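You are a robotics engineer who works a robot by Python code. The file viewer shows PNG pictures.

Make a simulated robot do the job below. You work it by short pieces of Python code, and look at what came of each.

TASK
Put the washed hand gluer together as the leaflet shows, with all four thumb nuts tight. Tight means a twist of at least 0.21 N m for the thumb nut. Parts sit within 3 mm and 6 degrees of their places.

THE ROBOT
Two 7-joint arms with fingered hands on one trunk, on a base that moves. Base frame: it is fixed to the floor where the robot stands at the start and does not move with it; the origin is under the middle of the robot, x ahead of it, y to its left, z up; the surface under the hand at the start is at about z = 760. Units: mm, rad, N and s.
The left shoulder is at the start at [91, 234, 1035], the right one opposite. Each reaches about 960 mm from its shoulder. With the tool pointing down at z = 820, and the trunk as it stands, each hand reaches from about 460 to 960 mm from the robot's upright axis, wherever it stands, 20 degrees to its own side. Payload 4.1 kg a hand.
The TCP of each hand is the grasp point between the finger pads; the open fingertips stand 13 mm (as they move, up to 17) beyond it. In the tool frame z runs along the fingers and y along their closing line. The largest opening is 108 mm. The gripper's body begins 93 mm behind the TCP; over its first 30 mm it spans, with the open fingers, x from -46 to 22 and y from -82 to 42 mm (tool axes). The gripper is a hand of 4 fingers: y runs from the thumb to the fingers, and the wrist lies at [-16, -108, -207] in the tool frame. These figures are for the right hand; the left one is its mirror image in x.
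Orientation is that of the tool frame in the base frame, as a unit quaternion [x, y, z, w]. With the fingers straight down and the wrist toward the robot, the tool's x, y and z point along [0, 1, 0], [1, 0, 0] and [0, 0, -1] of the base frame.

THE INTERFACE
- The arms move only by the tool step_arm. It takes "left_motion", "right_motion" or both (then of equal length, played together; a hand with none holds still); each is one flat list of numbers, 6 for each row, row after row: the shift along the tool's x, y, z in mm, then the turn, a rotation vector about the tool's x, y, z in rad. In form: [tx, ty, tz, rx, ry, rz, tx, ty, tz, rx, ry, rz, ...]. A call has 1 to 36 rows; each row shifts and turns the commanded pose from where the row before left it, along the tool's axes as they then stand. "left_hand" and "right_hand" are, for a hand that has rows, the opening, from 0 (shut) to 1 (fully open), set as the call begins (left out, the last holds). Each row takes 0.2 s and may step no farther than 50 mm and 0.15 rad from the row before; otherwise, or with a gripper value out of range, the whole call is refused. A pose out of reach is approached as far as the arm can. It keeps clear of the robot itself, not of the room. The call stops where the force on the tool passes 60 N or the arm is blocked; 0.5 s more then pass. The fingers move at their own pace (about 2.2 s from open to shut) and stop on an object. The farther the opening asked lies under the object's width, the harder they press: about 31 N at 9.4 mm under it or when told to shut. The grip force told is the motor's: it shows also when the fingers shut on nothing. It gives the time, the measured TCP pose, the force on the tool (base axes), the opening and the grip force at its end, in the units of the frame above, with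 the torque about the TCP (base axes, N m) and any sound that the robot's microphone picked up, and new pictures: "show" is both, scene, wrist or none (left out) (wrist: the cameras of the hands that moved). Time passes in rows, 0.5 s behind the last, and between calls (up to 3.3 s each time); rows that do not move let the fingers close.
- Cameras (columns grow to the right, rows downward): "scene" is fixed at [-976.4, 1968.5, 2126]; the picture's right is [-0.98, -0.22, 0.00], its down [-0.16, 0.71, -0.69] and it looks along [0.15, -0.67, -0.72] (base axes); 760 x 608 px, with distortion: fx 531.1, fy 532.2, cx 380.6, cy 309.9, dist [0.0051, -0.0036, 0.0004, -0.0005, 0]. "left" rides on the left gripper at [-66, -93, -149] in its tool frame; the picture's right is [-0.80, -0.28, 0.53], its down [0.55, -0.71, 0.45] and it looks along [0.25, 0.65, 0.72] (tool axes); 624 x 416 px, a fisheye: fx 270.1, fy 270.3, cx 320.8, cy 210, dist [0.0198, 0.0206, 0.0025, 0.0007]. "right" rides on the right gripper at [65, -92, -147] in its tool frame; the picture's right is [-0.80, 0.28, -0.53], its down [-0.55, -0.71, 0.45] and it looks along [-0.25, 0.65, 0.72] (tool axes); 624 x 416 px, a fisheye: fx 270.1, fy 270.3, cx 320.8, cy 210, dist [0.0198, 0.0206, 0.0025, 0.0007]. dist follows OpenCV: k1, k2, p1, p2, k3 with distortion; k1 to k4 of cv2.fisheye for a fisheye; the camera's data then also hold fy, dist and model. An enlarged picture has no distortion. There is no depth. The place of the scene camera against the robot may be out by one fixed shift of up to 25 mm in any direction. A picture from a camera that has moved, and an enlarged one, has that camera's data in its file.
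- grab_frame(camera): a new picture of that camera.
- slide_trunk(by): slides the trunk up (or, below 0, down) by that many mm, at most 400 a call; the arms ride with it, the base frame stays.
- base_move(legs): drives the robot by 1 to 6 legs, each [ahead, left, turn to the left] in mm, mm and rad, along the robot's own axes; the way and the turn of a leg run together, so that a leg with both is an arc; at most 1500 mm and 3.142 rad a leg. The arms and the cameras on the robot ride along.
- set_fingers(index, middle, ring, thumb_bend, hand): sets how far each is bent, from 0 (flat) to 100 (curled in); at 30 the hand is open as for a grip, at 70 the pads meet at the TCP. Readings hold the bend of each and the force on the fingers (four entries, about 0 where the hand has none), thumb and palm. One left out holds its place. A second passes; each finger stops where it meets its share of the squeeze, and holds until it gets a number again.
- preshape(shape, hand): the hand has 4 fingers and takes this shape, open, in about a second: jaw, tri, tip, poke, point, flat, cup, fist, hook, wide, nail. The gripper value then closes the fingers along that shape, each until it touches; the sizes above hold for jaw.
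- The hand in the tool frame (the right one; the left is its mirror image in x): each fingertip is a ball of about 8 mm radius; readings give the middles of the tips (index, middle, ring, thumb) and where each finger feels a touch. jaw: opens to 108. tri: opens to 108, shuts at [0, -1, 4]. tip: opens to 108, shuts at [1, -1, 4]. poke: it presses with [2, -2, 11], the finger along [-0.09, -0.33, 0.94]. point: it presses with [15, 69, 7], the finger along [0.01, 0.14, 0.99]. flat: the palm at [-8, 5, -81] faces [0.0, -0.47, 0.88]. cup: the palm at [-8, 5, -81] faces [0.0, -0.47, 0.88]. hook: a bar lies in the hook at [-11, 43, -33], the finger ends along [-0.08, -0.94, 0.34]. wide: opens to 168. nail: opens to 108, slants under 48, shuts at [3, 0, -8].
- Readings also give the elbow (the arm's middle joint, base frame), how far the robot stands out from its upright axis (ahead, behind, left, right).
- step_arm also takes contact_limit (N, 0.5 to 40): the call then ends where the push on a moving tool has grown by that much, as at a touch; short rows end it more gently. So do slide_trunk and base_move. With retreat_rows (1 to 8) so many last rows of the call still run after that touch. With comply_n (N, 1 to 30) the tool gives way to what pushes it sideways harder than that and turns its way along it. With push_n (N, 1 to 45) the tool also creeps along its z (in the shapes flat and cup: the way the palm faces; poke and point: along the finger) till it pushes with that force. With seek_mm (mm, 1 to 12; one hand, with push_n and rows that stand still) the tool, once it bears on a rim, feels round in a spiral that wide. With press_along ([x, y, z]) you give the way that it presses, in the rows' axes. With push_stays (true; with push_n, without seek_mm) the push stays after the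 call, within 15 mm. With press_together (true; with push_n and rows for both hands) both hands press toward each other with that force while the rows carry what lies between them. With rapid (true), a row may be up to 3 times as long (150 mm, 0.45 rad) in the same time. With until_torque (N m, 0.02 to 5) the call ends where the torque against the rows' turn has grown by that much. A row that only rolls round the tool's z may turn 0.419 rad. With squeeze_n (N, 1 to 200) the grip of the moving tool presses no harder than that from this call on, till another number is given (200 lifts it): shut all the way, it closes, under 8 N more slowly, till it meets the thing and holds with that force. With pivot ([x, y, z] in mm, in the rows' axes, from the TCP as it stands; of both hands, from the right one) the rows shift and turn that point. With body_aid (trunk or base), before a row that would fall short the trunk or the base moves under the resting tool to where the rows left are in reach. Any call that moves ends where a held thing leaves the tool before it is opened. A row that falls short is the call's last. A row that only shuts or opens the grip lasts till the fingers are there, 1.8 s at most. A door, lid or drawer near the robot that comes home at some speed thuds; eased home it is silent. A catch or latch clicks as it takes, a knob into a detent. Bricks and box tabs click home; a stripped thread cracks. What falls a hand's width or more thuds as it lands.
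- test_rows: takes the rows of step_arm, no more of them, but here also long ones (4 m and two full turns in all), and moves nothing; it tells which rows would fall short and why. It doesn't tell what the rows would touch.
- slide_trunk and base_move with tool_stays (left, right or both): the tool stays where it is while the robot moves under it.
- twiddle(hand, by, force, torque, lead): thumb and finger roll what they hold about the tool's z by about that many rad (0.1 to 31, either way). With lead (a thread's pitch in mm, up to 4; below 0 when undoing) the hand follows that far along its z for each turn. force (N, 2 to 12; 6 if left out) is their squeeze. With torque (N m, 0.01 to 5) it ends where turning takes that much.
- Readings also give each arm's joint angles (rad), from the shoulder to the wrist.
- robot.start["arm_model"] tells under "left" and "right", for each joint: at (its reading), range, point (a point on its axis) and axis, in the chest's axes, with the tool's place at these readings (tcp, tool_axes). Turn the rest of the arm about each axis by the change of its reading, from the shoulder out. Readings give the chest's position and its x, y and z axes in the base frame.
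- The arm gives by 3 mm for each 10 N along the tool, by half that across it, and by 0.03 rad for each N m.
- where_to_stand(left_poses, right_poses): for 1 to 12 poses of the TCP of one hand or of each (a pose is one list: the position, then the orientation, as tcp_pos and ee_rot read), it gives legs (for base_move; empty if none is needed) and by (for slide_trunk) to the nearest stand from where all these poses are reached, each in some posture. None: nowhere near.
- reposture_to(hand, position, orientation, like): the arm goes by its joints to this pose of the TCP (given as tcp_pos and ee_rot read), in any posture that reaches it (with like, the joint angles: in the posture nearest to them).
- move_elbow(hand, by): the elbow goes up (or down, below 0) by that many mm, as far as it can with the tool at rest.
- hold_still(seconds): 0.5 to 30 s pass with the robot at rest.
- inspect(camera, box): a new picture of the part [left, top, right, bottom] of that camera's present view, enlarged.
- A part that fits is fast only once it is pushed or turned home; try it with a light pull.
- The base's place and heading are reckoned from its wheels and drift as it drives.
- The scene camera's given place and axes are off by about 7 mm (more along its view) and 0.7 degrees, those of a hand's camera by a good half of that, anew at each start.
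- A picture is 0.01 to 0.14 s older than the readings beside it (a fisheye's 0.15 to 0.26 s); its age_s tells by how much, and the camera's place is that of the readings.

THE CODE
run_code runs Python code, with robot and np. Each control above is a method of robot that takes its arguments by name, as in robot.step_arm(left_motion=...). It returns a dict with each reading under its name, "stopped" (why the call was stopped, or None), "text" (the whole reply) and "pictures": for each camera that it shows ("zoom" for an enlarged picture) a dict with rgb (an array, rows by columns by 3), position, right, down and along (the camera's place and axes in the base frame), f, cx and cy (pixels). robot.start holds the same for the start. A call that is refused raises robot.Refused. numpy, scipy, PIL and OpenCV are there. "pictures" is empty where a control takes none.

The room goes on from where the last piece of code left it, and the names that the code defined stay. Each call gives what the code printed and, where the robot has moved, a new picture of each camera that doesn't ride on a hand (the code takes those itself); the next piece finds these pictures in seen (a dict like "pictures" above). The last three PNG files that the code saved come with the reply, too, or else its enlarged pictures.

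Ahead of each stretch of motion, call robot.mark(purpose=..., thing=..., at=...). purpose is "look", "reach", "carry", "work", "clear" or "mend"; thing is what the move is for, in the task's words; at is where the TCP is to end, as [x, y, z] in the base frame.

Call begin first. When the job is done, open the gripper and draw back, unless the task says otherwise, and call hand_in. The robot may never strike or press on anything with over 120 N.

Request:
begin()

```text
The code runs in /workdir/runs/start0.
t: 0.0
left_tcp_pos: [520.5, 207.4, 973.5]
left_ee_rot: [0.707, 0.707, -0.001, -0.001]
left_wrist_force: [0.3, -0.2, 0.3]
left_moment: [0.0, 0.02, -0.02]
left_width: 107.7
left_finger_force: 0.0
left_shape: jaw
left_bend: [30.0, 30.0, 30.0, 30.0]
left_finger forces: [0.0, 0.1, 0.0, 0.1, 0.0, 0.0]
left_fingertips: [[-9.1, 61.4, 3.6], [10.3, 61.7, 4.3], [27.6, 61.4, 0.5], [7.1, -61.1, 2.4]]
left_joint angles: [1.367, 1.283, -0.766, 2.112, -1.796, 1.621, -2.039]
left_elbow: [321.5, 532.3, 1099.1]
right_tcp_pos: [482.9, -324.0, 1039.2]
right_ee_rot: [0.707, 0.707, 0.0, 0.0]
right_wrist_force: [-0.1, -0.2, -0.6]
right_moment: [0.01, 0.02, 0.0]
right_width: 107.3
right_finger_force: 0.0
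right_shape: jaw
right_bend: [30.0, 30.0, 30.0, 30.0]
right_finger forces: [0.0, 0.1, 0.0, 0.0, 0.0, 0.0]
right_fingertips: [[9.0, 61.0, 4.3], [-10.3, 62.5, 3.4], [-27.6, 62.3, -0.2], [-6.7, -60.9, 1.8]]
right_joint angles: [1.018, 1.501, -0.237, 2.04, -1.625, 1.712, -2.374]
right_elbow: [229.9, -592.4, 1083.9]
trunk travel left (down, up): [-525.0, 415.0]
robot x, y, heading: [2.1, -2.1, -0.007]
stands out: [604.0, 289.0, 607.0, 667.0]
chest position: [3.9, -0.1, 1017.2]
chest axes: [[1.0, 0.0, -0.0034], [0.0, 1.0, 0.0004], [0.0034, -0.0004, 1.0]]
at 0 s; pictures: scene
```

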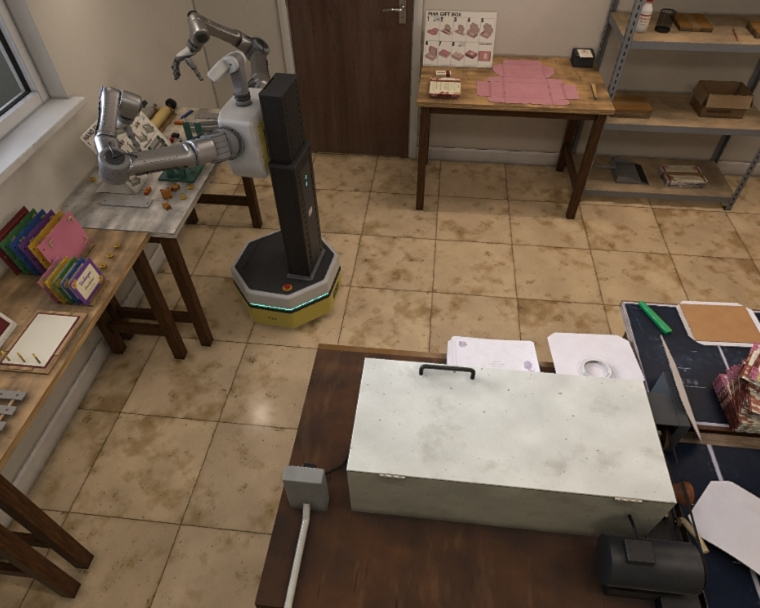

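```python
from PIL import Image
import cv2, json
print(robot.start.keys())
print(robot.start["arm_model"])
def save(p,name):
    Image.fromarray(np.asarray(p['rgb']).astype(np.uint8)).save(name)
z=robot.inspect(camera="scene",box=[60,90,240,240])
print(z.keys(), z['pictures'].keys())
save(z['pictures']['zoom'],'z.png')
l=robot.grab_frame(camera="left"); r=robot.grab_frame(camera="right")
save(l['pictures']['left'],'l.png'); save(r['pictures']['right'],'r.png')
for k,v in l['pictures']['left'].items():
    if k!='rgb': print(k,v)
```

```text
dict_keys(['stopped', 'text', 't', 'left_tcp_pos', 'left_ee_rot', 'left_wrist_force', 'left_moment', 'left_width', 'left_finger_force', 'left_shape', 'left_bend', 'left_finger forces', 'left_fingertips', 'left_joint angles', 'left_elbow', 'right_tcp_pos', 'right_ee_rot', 'right_wrist_force', 'right_moment', 'right_width', 'right_finger_force', 'right_shape', 'right_bend', 'right_finger forces', 'right_fingertips', 'right_joint angles', 'right_elbow', 'trunk travel left (down, up)', 'robot x, y, heading', 'stands out', 'chest position', 'chest axes', 'pictures', 'arm_model'])
{'left': {'at': [1.36747, 1.28282, -0.76672, 2.11255, -1.79577, 1.62176, -2.03924], 'range': [[-1.15192, 2.96706], [-0.40143, 2.56563], [-2.56563, 2.56563], [0.03491, 2.51327], [-2.86234, 2.86234], [-2.00713, 2.00713], [-3.00197, 3.00197]], 'point': [[66.6, 166.1, 0.5], [87.8, 234.6, 17.1], [150.2, 329.7, 33.2], [318.0, 534.5, 85.1], [378.8, 454.0, 129.4], [406.2, 224.6, 164.7], [439.5, 224.5, 121.0]], 'axis': [[0.001, -0.9555, -0.2951], [0.1988, -0.289, 0.9365], [-0.5427, -0.8281, -0.1404], [0.4498, -0.1454, -0.8812], [-0.3279, 0.8909, -0.3143], [0.7095, 0.4519, 0.5407], [-0.6062, 0.0003, 0.7953]], 'slides': [False, False, False, False, False, False, False], 'tcp':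 [515.6, 208.3, -41.6], 'tool_axes': [[-0.0002, 1.0, -0.0005], [1.0, 0.0002, 0.0055], [0.0055, -0.0005, -1.0]]}, 'right': {'at': [1.01683, 1.50046, -0.23702, 2.03942, -1.6249, 1.71147, -2.37382], 'range': [[-1.15192, 2.96706], [-0.40143, 2.56563], [-2.56563, 2.56563], [0.03491, 2.51327], [-2.86234, 2.86234], [-2.00713, 2.00713], [-3.00197, 3.00197]], 'point': [[66.6, -165.2, 0.6], [85.0, -235.8, 10.5], [120.3, -344.5, 21.5], [224.7, -589.1, 67.6], [294.1, -538.9, 137.0], [366.2, -337.6, 231.5], [399.5, -337.6, 187.7]], 'axis': [[-0.001, -0.9552, 0.2959], [-0.5234, -0.2517, -0.8141], [0.3074, -0.9468, 0.095], [-0.6496, -0.1358, 0.7481], [0.4815, 0.688, 0.543], [-0.5524, 0.7192, -0.4214], [0.6062, -0.0003, -0.7953]], 'slides': [False, False, False, False, False, False, False], 'tcp': [475.5, -321.5, 25.1], 'tool_axes': [[-0.0001, 1.0, -0.0005], [1.0, 0.0001, 0.0055], [0.0055, -0.0005, -1.0]]}}
dict_keys(['stopped', 'text', '4.06 times; it has an f, cx and cy of its own', 'pictures']) dict_keys(['zoom'])
position [ 429.1  141.2 1122. ]
right [-0.2825 -0.7981 -0.5323]
down [-0.7066  0.5484 -0.4472]
along [ 0.6488  0.2498 -0.7188]
f 270.1
cx 320.8
cy 210.0
fy 270.3
dist [0.0198 0.0206 0.0025 0.0007]
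model fisheye
age_s 0.223
at 0 s; pictures: z.png, l.png, r.png
```

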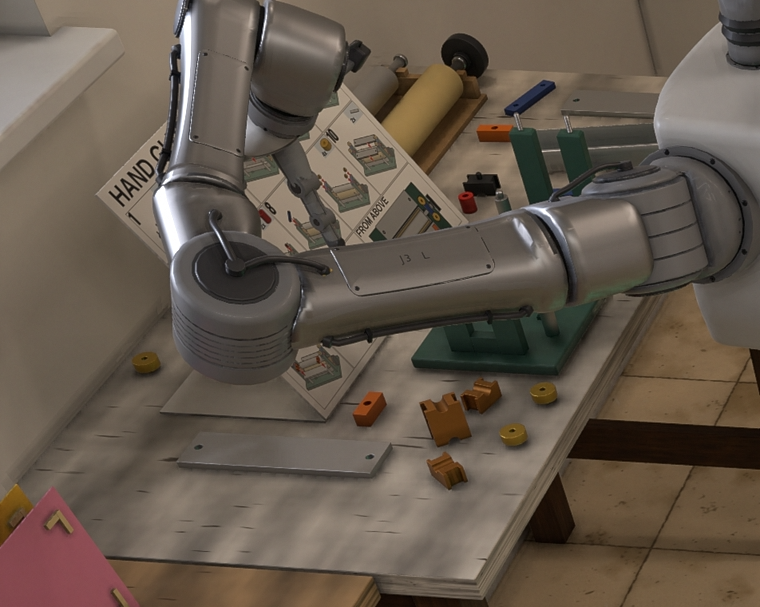

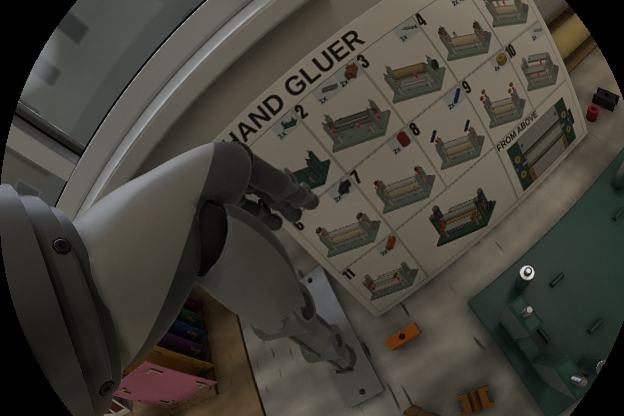

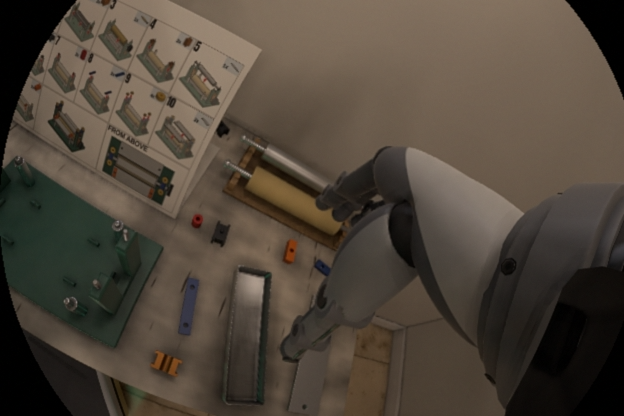

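```python
def zoom(cam,box,name=None):
    z=robot.inspect(camera=cam,box=list(box))
    p=z['pictures']['zoom']
    if name: save(p,name)
    return p
p=zoom('left',[230,60,410,200],'a.png')
print({k:v for k,v in p.items() if k!='rgb'}, p['rgb'].shape)
p=zoom('left',[380,0,560,130],'b.png')
p=zoom('left',[280,150,460,320],'c.png')
```

```text
{'position': array([ 429.1,  141.2, 1122. ]), 'right': array([-0.2825, -0.7981, -0.5323]), 'down': array([-0.7066,  0.5484, -0.4472]), 'along': array([ 0.6488,  0.2498, -0.7188]), 'f': 814.6, 'cx': 314.8, 'cy': 586.8, 'age_s': 0.223} (624, 624, 3)
at 0 s; pictures: a.png, b.png, c.png
```

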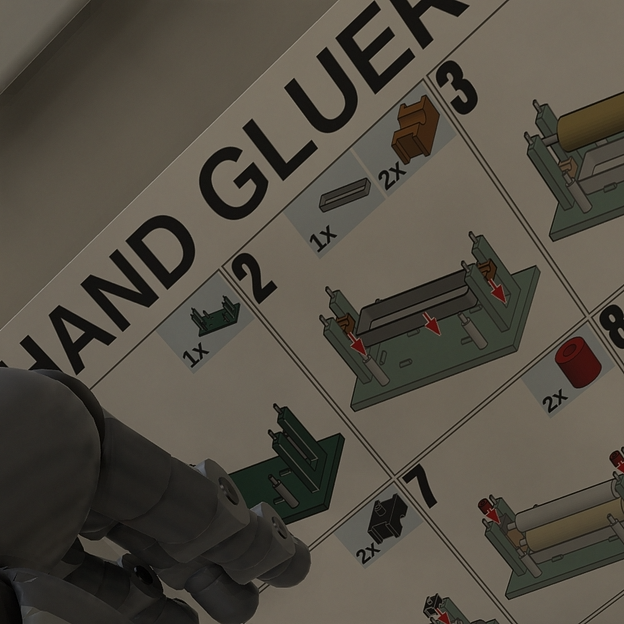

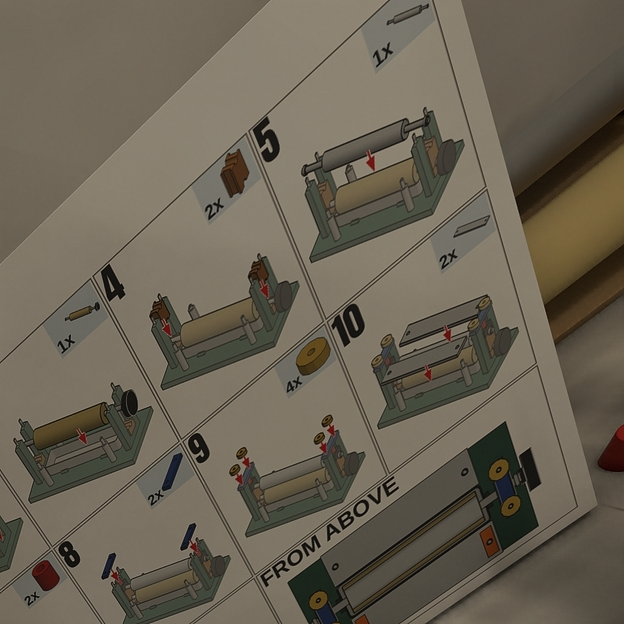

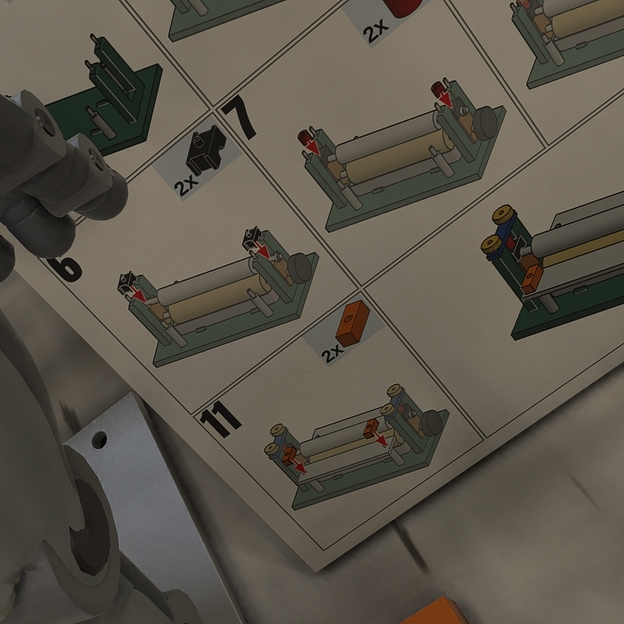

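```python
lib = r'''
import numpy as np, cv2
from PIL import Image, ImageDraw
from scipy.spatial.transform import Rotation as Rot
def save(p,name):
    a=p['rgb'] if isinstance(p,dict) else p
    Image.fromarray(np.asarray(a).astype(np.uint8)).save(name)
def camR(p): return np.array([p['right'],p['down'],p['along']],float)
def proj(p,X):
    X=np.atleast_2d(np.asarray(X,float)); c=(X-np.array(p['position']))@camR(p).T
    fx=p['f']; fy=p.get('fy',fx); m=p.get('model',None)
    if m=='fisheye':
        r=np.hypot(c[:,0],c[:,1]); th=np.arctan2(r,c[:,2]); k=p['dist']
        td=th*(1+k[0]*th**2+k[1]*th**4+k[2]*th**6+k[3]*th**8)
        s=td/np.maximum(r,1e-9)
        return np.stack([fx*c[:,0]*s+p['cx'],fy*c[:,1]*s+p['cy']],1)
    x=c[:,0]/c[:,2]; y=c[:,1]/c[:,2]
    if 'dist' in p and p['dist'] is not None and len(p['dist'])==5:
        k1,k2,p1,p2,k3=p['dist']; r2=x*x+y*y; q=1+k1*r2+k2*r2*r2+k3*r2**3
        x,y=x*q+2*p1*x*y+p2*(r2+2*x*x), y*q+p1*(r2+2*y*y)+2*p2*x*y
    return np.stack([fx*x+p['cx'],fy*y+p['cy']],1)
def ray(p,uv):
    u,v=uv; fx=p['f']; fy=p.get('fy',fx); x=(u-p['cx'])/fx; y=(v-p['cy'])/fy
    if p.get('model',None)=='fisheye':
        td=np.hypot(x,y); th=td; k=p['dist']
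        for i in range(20):
            f=th*(1+k[0]*th**2+k[1]*th**4+k[2]*th**6+k[3]*th**8)-td
            df=1+3*k[0]*th**2+5*k[1]*th**4+7*k[2]*th**6+9*k[3]*th**8
            th-=f/df
        s=np.sin(th)/max(td,1e-9); d=np.array([x*s,y*s,np.cos(th)])
    else:
        d=np.array([x,y,1.]); d/=np.linalg.norm(d)
    return camR(p).T@d
def onz(p,uv,z):
    d=ray(p,uv); o=np.array(p['position'],float); return o+d*(z-o[2])/d[2]
def tri(obs):
    A=np.zeros((3,3)); b=np.zeros(3); L=[]
    for p,uv in obs:
        d=ray(p,uv); o=np.array(p['position'],float); M=np.eye(3)-np.outer(d,d); A+=M; b+=M@o; L.append((M,o))
    X=np.linalg.solve(A,b)
    return X,[float(np.linalg.norm(M@(X-o))) for M,o in L]
def planeview(ps,O,U,V,W,H,s):
    if isinstance(ps,dict): ps=[ps]
    uu,vv=np.meshgrid(np.arange(int(W*s))/s,np.arange(int(H*s))/s)
    X=np.array(O)+uu.reshape(-1,1)*np.array(U)+vv.reshape(-1,1)*np.array(V)
    out=np.zeros(uu.shape+(3,),np.uint8)
    for p in ps:
        q=proj(p,X).astype(np.float32); mx=q[:,0].reshape(uu.shape); my=q[:,1].reshape(uu.shape)
        im=np.asarray(p['rgb']).astype(np.uint8)
        w=cv2.remap(im,mx,my,cv2.INTER_CUBIC)
        ok=(mx>=0)&(my>=0)&(mx<im.shape[1]-1)&(my<im.shape[0]-1)&((((X-np.array(p['position']))@np.array(p['along']))>0).reshape(uu.shape))
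        out[ok]=w[ok]
    return out
def bright(a,g=0.7,gain=None):
    a=np.asarray(a['rgb'] if isinstance(a,dict) else a).astype(float)
    if gain is None: gain=255/max(np.percentile(a,99.7),1)
    return (255*np.clip(a*gain/255,0,1)**g).astype(np.uint8)
'''
open('lib.py','w').write(lib); exec(lib)
L0=l['pictures']['left']; R0=r['pictures']['right']
# leaflet corners
for name,a,b in [('bottom right',(588,133),(175,217))]:
    print(name,tri([(L0,a),(R0,b)]))
pa=zoom('left',[520,60,624,164]); pb=zoom('right',[130,160,234,264])
save(bright(pa),'a.png'); save(bright(pb),'b.png')
print({k:v for k,v in pa.items() if k!='rgb'})
```

```text
bottom right (array([ 575.82297144, -172.01006985,  764.31270133]), [0.6598032329680094, 0.659803232968022])
{'position': array([ 429.1,  141.2, 1122. ]), 'right': array([-0.2825, -0.7981, -0.5323]), 'down': array([-0.7066,  0.5484, -0.4472]), 'along': array([ 0.6488,  0.2498, -0.7188]), 'f': 322.0, 'cx': -66.7, 'cy': 690.4, 'age_s': 0.223}
at 0 s; pictures: a.png, b.png
```

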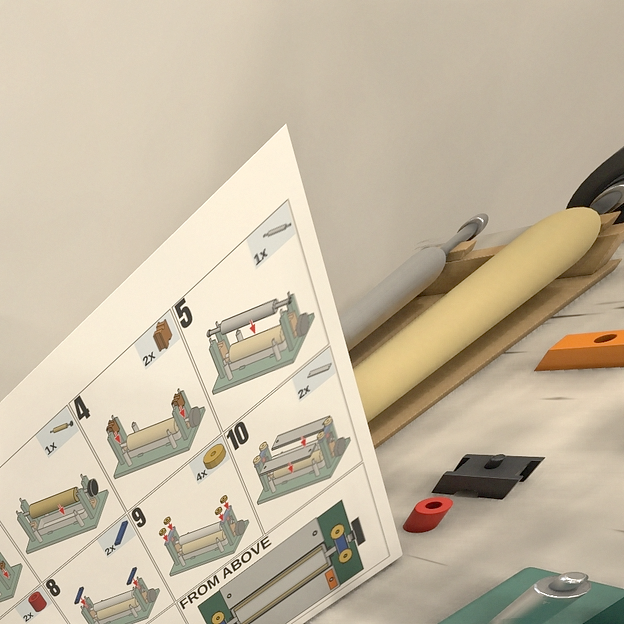

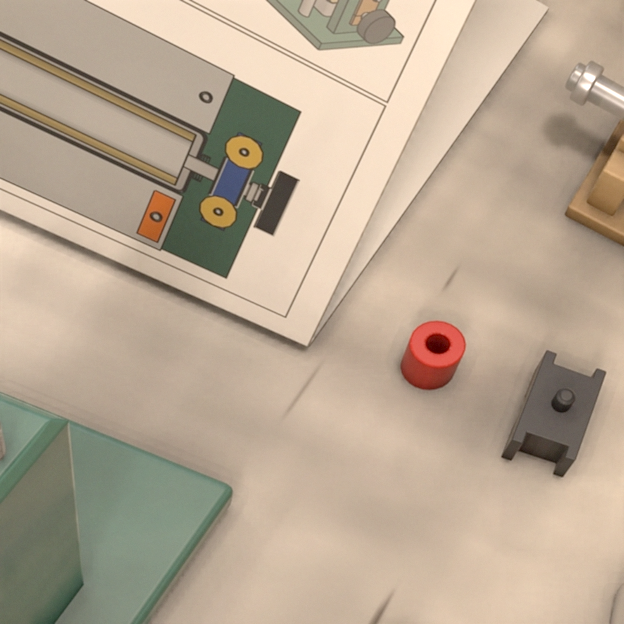

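```python
BR,e=tri([(pa,(401,556)),(pb,(308,347))]); print(BR,e)
TR,e=tri([(pa,(287,124)),(R0,(262,49))]); print(TR,e)
BL=onz(L0,(377,316),BR[2]); print(BL)
U=(BR-BL); Wd=np.linalg.norm(U); U/=Wd
V=(BR-TR); V-=U*(V@U); Hd=np.linalg.norm(V); V/=Hd
O=BL-V*Hd
print(Wd,Hd,U,V,O)
def zoomat(cam,base,X,half):
    uv=proj(base,X)[0]
    W,H=base['rgb'].shape[1],base['rgb'].shape[0]
    b=[max(0,int(uv[0]-half)),max(0,int(uv[1]-half)),min(W,int(uv[0]+half)),min(H,int(uv[1]+half))]
    return zoom(cam,b)
save(bright(planeview(L0,O,U,V,Wd,Hd,2.5)),'a.png')
save(bright(planeview(R0,O,U,V,Wd,Hd,2.5)),'b.png')
```

```text
[ 575.94668133 -173.82930161  760.27976125] [0.9014813759997542, 0.9014813759995634]
[ 721.04615613 -155.27549507 1021.44813558] [4.945391553316787, 4.945391553316906]
[531.88048078 247.91433842 760.27976125]
424.03953581794974 299.32529644582473 [ 0.10392003 -0.99458566  0.        ] [-0.48592674 -0.05077242 -0.87252356] [ 677.33064496  263.11180792 1021.44813558]
at 0 s; pictures: a.png, b.png
```

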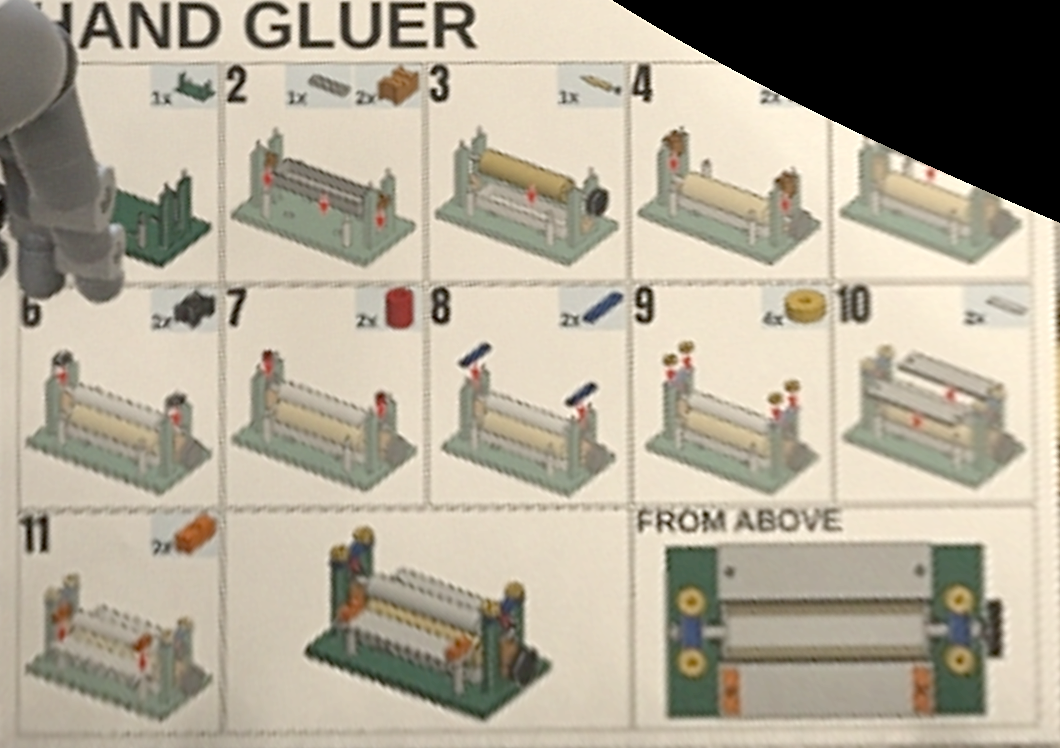

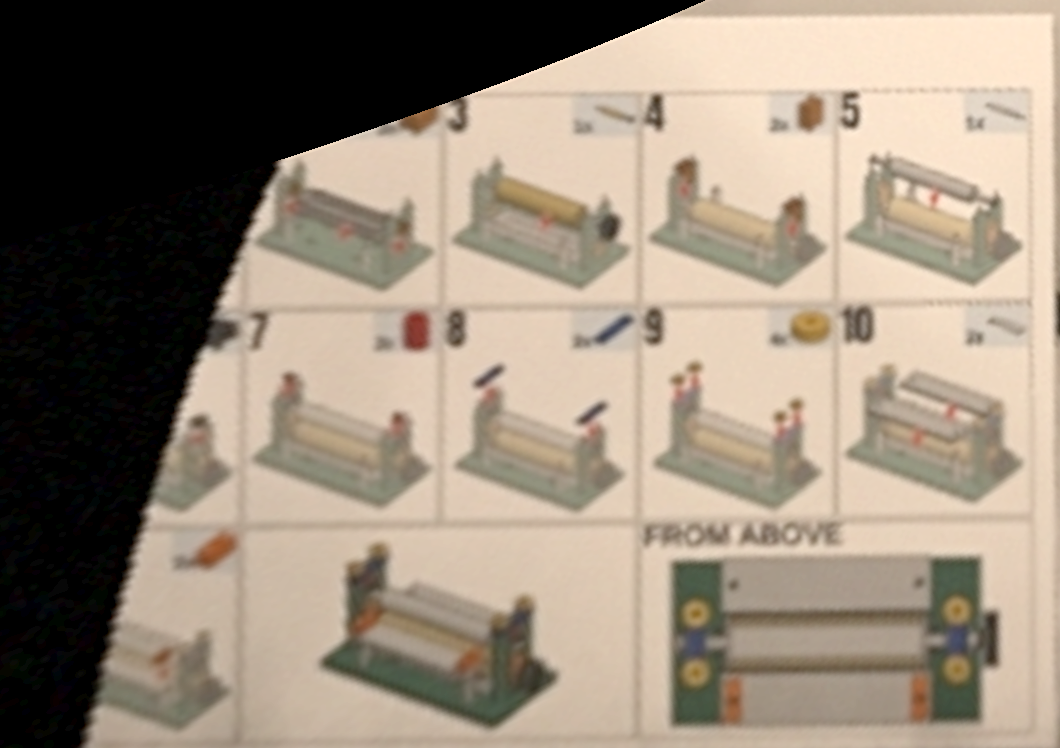

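```python
def panel(u0,v0,w,h,s=7,cam='left',base=None):
    base = L0 if cam=='left' else R0
    C=np.array([O+U*a+V*b for a in (u0,u0+w) for b in (v0,v0+h)])
    q=proj(base,C); b=[max(0,int(q[:,0].min())),max(0,int(q[:,1].min())),min(624,int(q[:,0].max())+1),min(416,int(q[:,1].max())+1)]
    p=zoom(cam,b)
    return bright(planeview(p,O+U*u0+V*v0,U,V,w,h,s),g=0.9)
ims=[panel(88+81.5*i,24,82,90) for i in range(4)]
save(np.vstack([np.hstack(ims[:2]),np.hstack(ims[2:])]),'a.png')
ims=[panel(7+81.5*i,114,82,90) for i in range(4)]
save(np.vstack([np.hstack(ims[:2]),np.hstack(ims[2:])]),'b.png')
ims=[panel(333,114,82,90),panel(7,204,82,90),panel(110,204,82,90),panel(160,204,82,90)]
save(np.vstack([np.hstack(ims[:2]),np.hstack(ims[2:])]),'c.png')
```

```text
at 0 s; pictures: a.png, b.png, c.png
```

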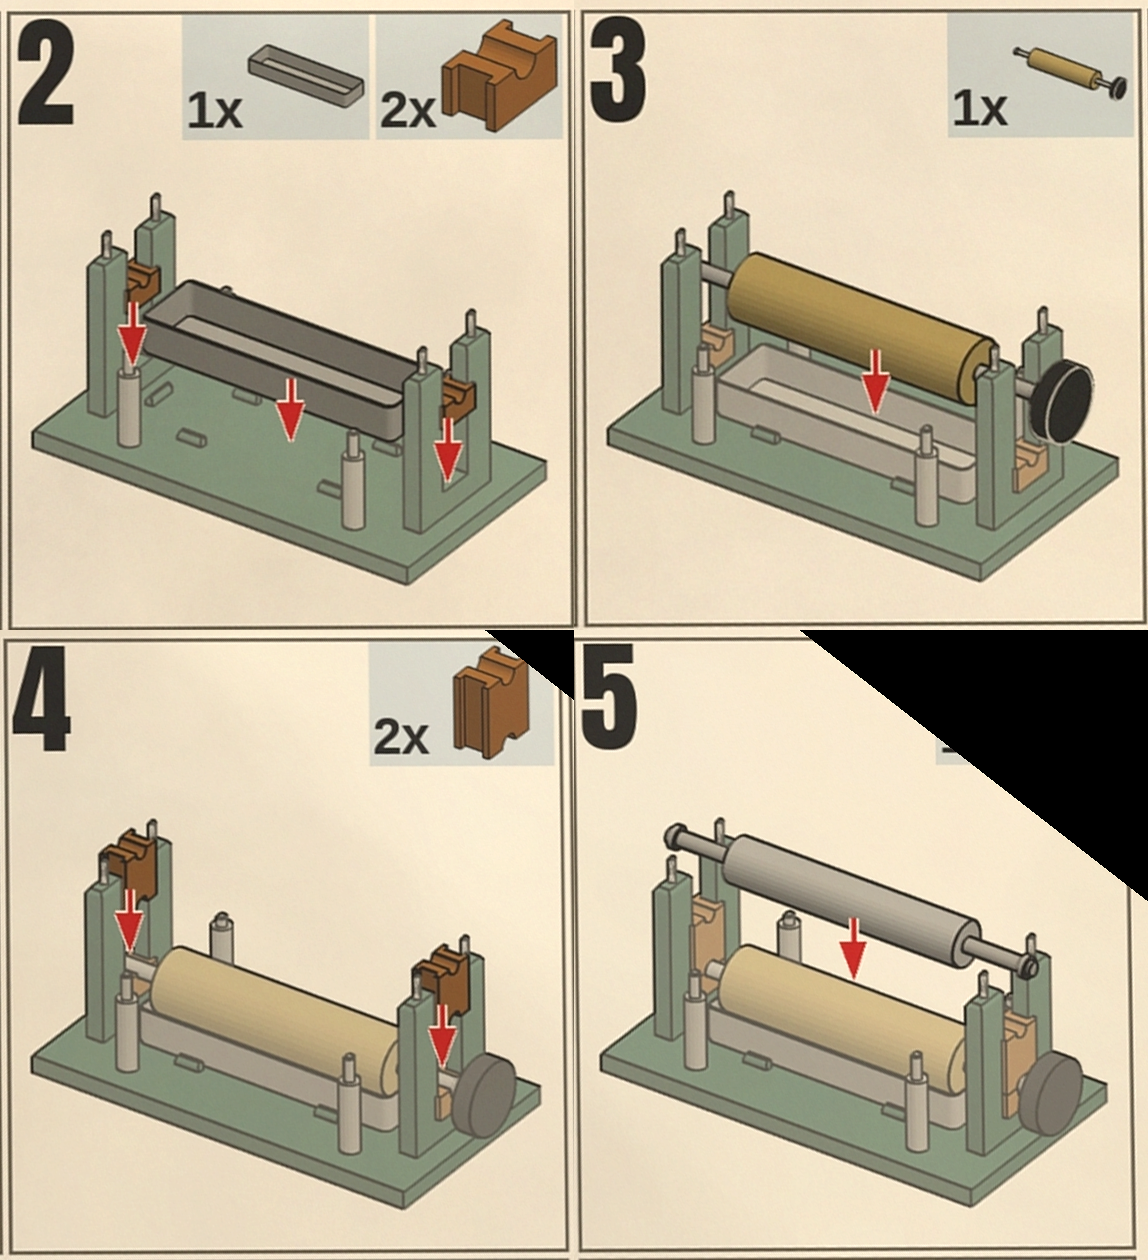

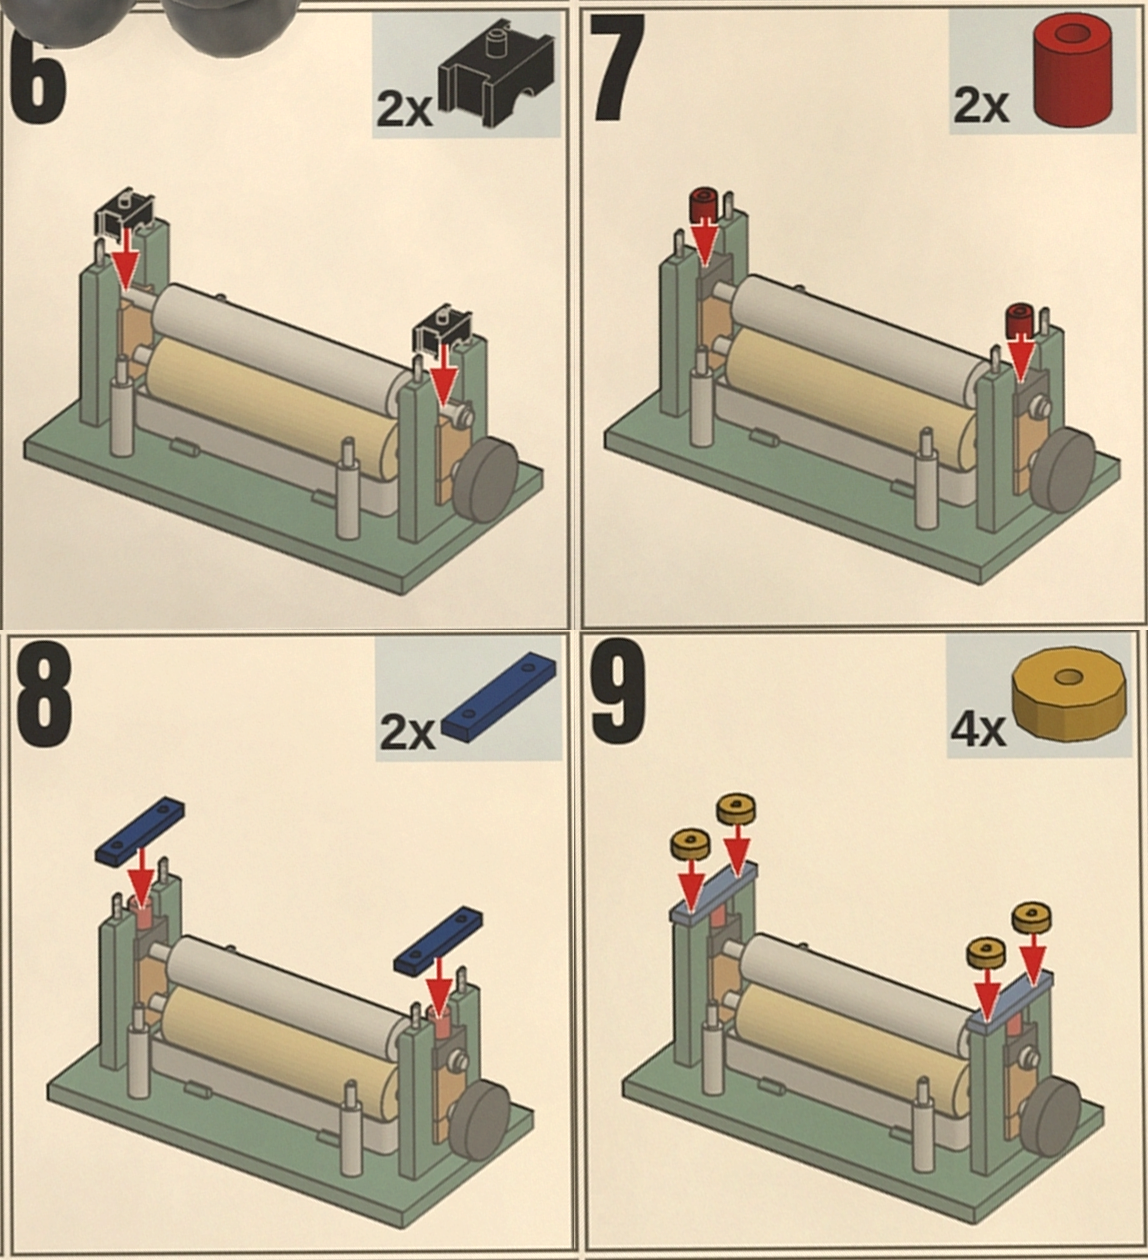

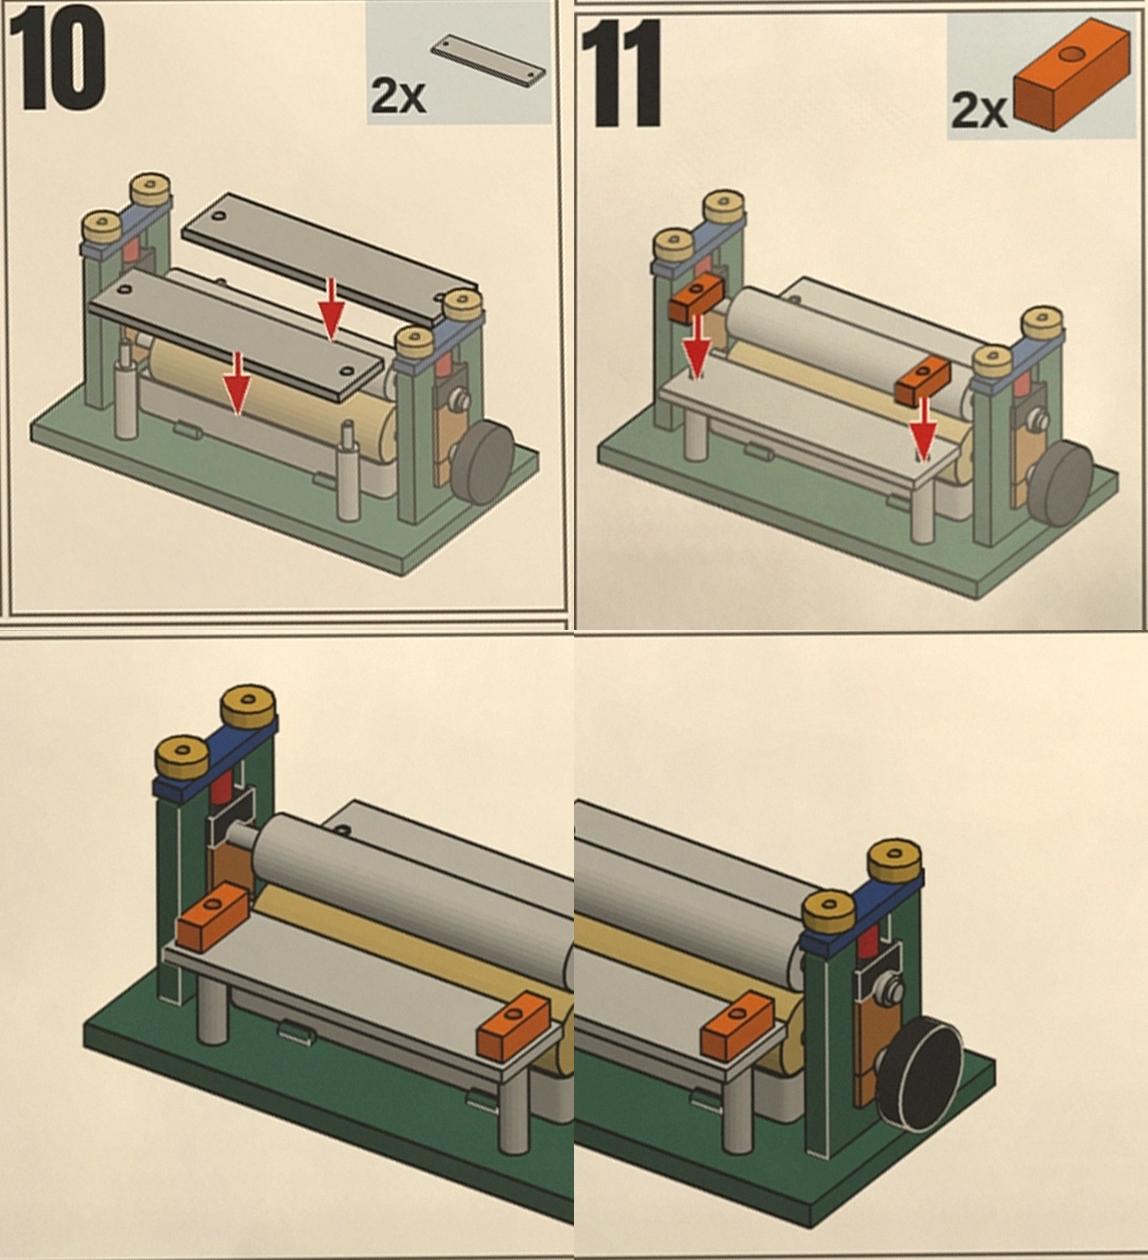

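```python
save(panel(255,204,165,92,s=7,cam='right'),'a.png')
# top-down mosaic of the table, z=760
def mosaic(cam,base,z,xr,yr,s,step=70,half=52):
    # image: up = +x, left = +y
    O_=np.array([xr[1],yr[1],z]); U_=np.array([0,-1.,0]); V_=np.array([-1.,0,0])
    W=yr[1]-yr[0]; H=xr[1]-xr[0]
    uu,vv=np.meshgrid(np.arange(int(W*s))/s,np.arange(int(H*s))/s)
    X=O_+uu.reshape(-1,1)*U_+vv.reshape(-1,1)*V_
    q=proj(base,X); out=np.zeros((len(X),3),np.uint8)
    out=planeview(base,O_,U_,V_,W,H,s).reshape(-1,3)
    for u in range(0,624,step):
        for v in range(0,416,step):
            m=(q[:,0]>=u)&(q[:,0]<u+step)&(q[:,1]>=v)&(q[:,1]<v+step)
            if m.sum()<200: continue
            try: p=zoom(cam,[max(0,u-8),max(0,v-8),min(624,u+step+8),min(416,v+step+8)])
            except Exception as ex: continue
            qq=proj(p,X[m]).astype(np.float32); im=p['rgb']
            ok=(qq[:,0]>=0)&(qq[:,1]>=0)&(qq[:,0]<im.shape[1]-1)&(qq[:,1]<im.shape[0]-1)
            from scipy.ndimage import map_coordinates
            val=np.stack([map_coordinates(im[:,:,c].astype(float),[qq[:,1],qq[:,0]],order=1) for c in range(3)],1)
            idx=np.where(m)[0][ok]; out[idx]=val[ok]
    return out.reshape(uu.shape+(3,))
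def grid(a,xr,yr,s,d=50):
    im=Image.fromarray(a); dr=ImageDraw.Draw(im)
    for x in range(int(np.ceil(xr[0]/d)*d),int(xr[1])+1,d):
        v=(xr[1]-x)*s; dr.line([(0,v),(12,v)],fill=(255,0,255)); dr.text((14,v-5),str(x),fill=(255,0,255))
        for y in range(int(np.ceil(yr[0]/d)*d),int(yr[1])+1,d):
            u=(yr[1]-y)*s; dr.line([(u-3,v),(u+3,v)],fill=(255,0,255)); dr.line([(u,v-3),(u,v+3)],fill=(255,0,255))
    for y in range(int(np.ceil(yr[0]/d)*d),int(yr[1])+1,d):
        u=(yr[1]-y)*s; dr.text((u-8,2),str(y),fill=(255,0,255))
    return np.array(im)
xr=(280,880); yr=(-650,50)
mR=mosaic('right',R0,760,xr,yr,1.8); save(grid(bright(mR),xr,yr,1.8),'b.png')
xr=(280,880); yr=(-150,550)
mL=mosaic('left',L0,760,xr,yr,1.8); save(grid(bright(mL),xr,yr,1.8),'c.png')
```

```text
at 0 s; pictures: a.png, b.png, c.png
```

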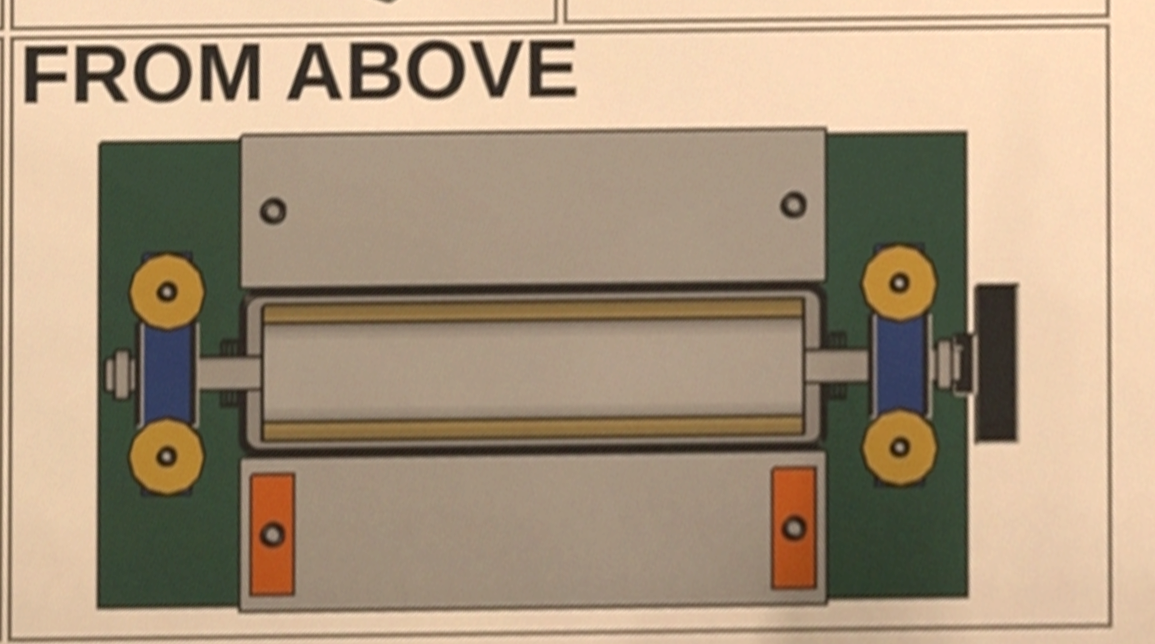

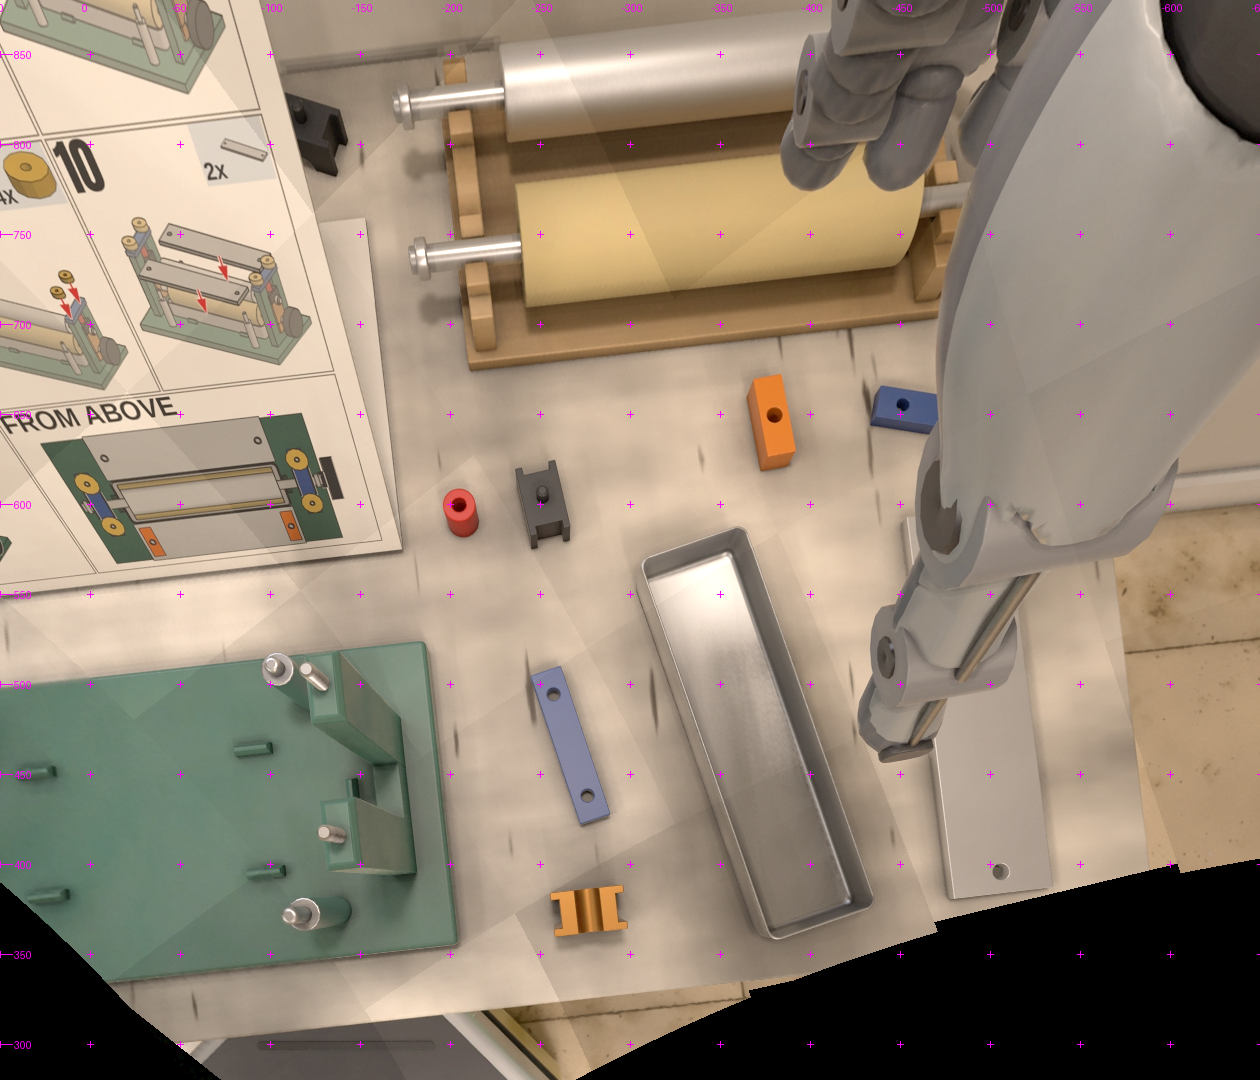

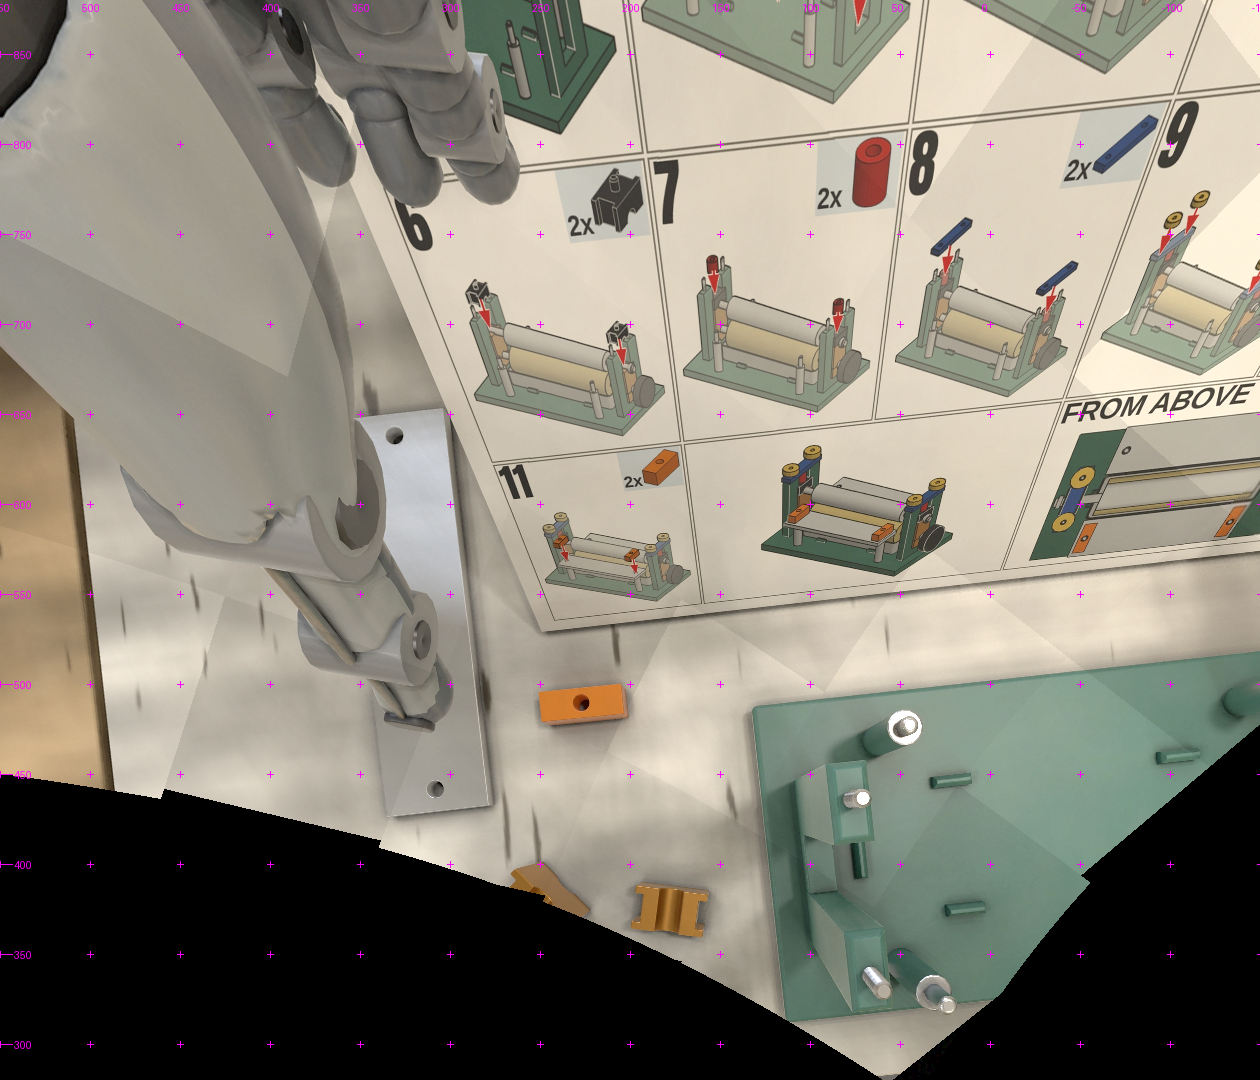

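```python
S0=robot.grab_frame(camera='scene')['pictures']['scene']
print({k:v for k,v in S0.items() if k!='rgb'})
s1=zoom('scene',[70,140,195,240]); save(bright(s1),'a.png')
s2=zoom('scene',[120,90,245,190]); save(bright(s2),'b.png')
s3=zoom('scene',[40,190,165,290]); save(bright(s3),'c.png')
```

```text
{'position': array([-976.4, 1968.5, 2126. ]), 'right': array([-0.9764, -0.2158,  0.    ]), 'down': array([-0.1563,  0.7073, -0.6894]), 'along': array([ 0.1488, -0.6731, -0.7244]), 'f': 531.1, 'cx': 380.6, 'cy': 309.9, 'fy': 532.2, 'dist': array([ 0.0051, -0.0036,  0.0004, -0.0005,  0.    ]), 'model': 'radial', 'age_s': 0.115}
at 0 s; pictures: a.png, b.png, c.png
```

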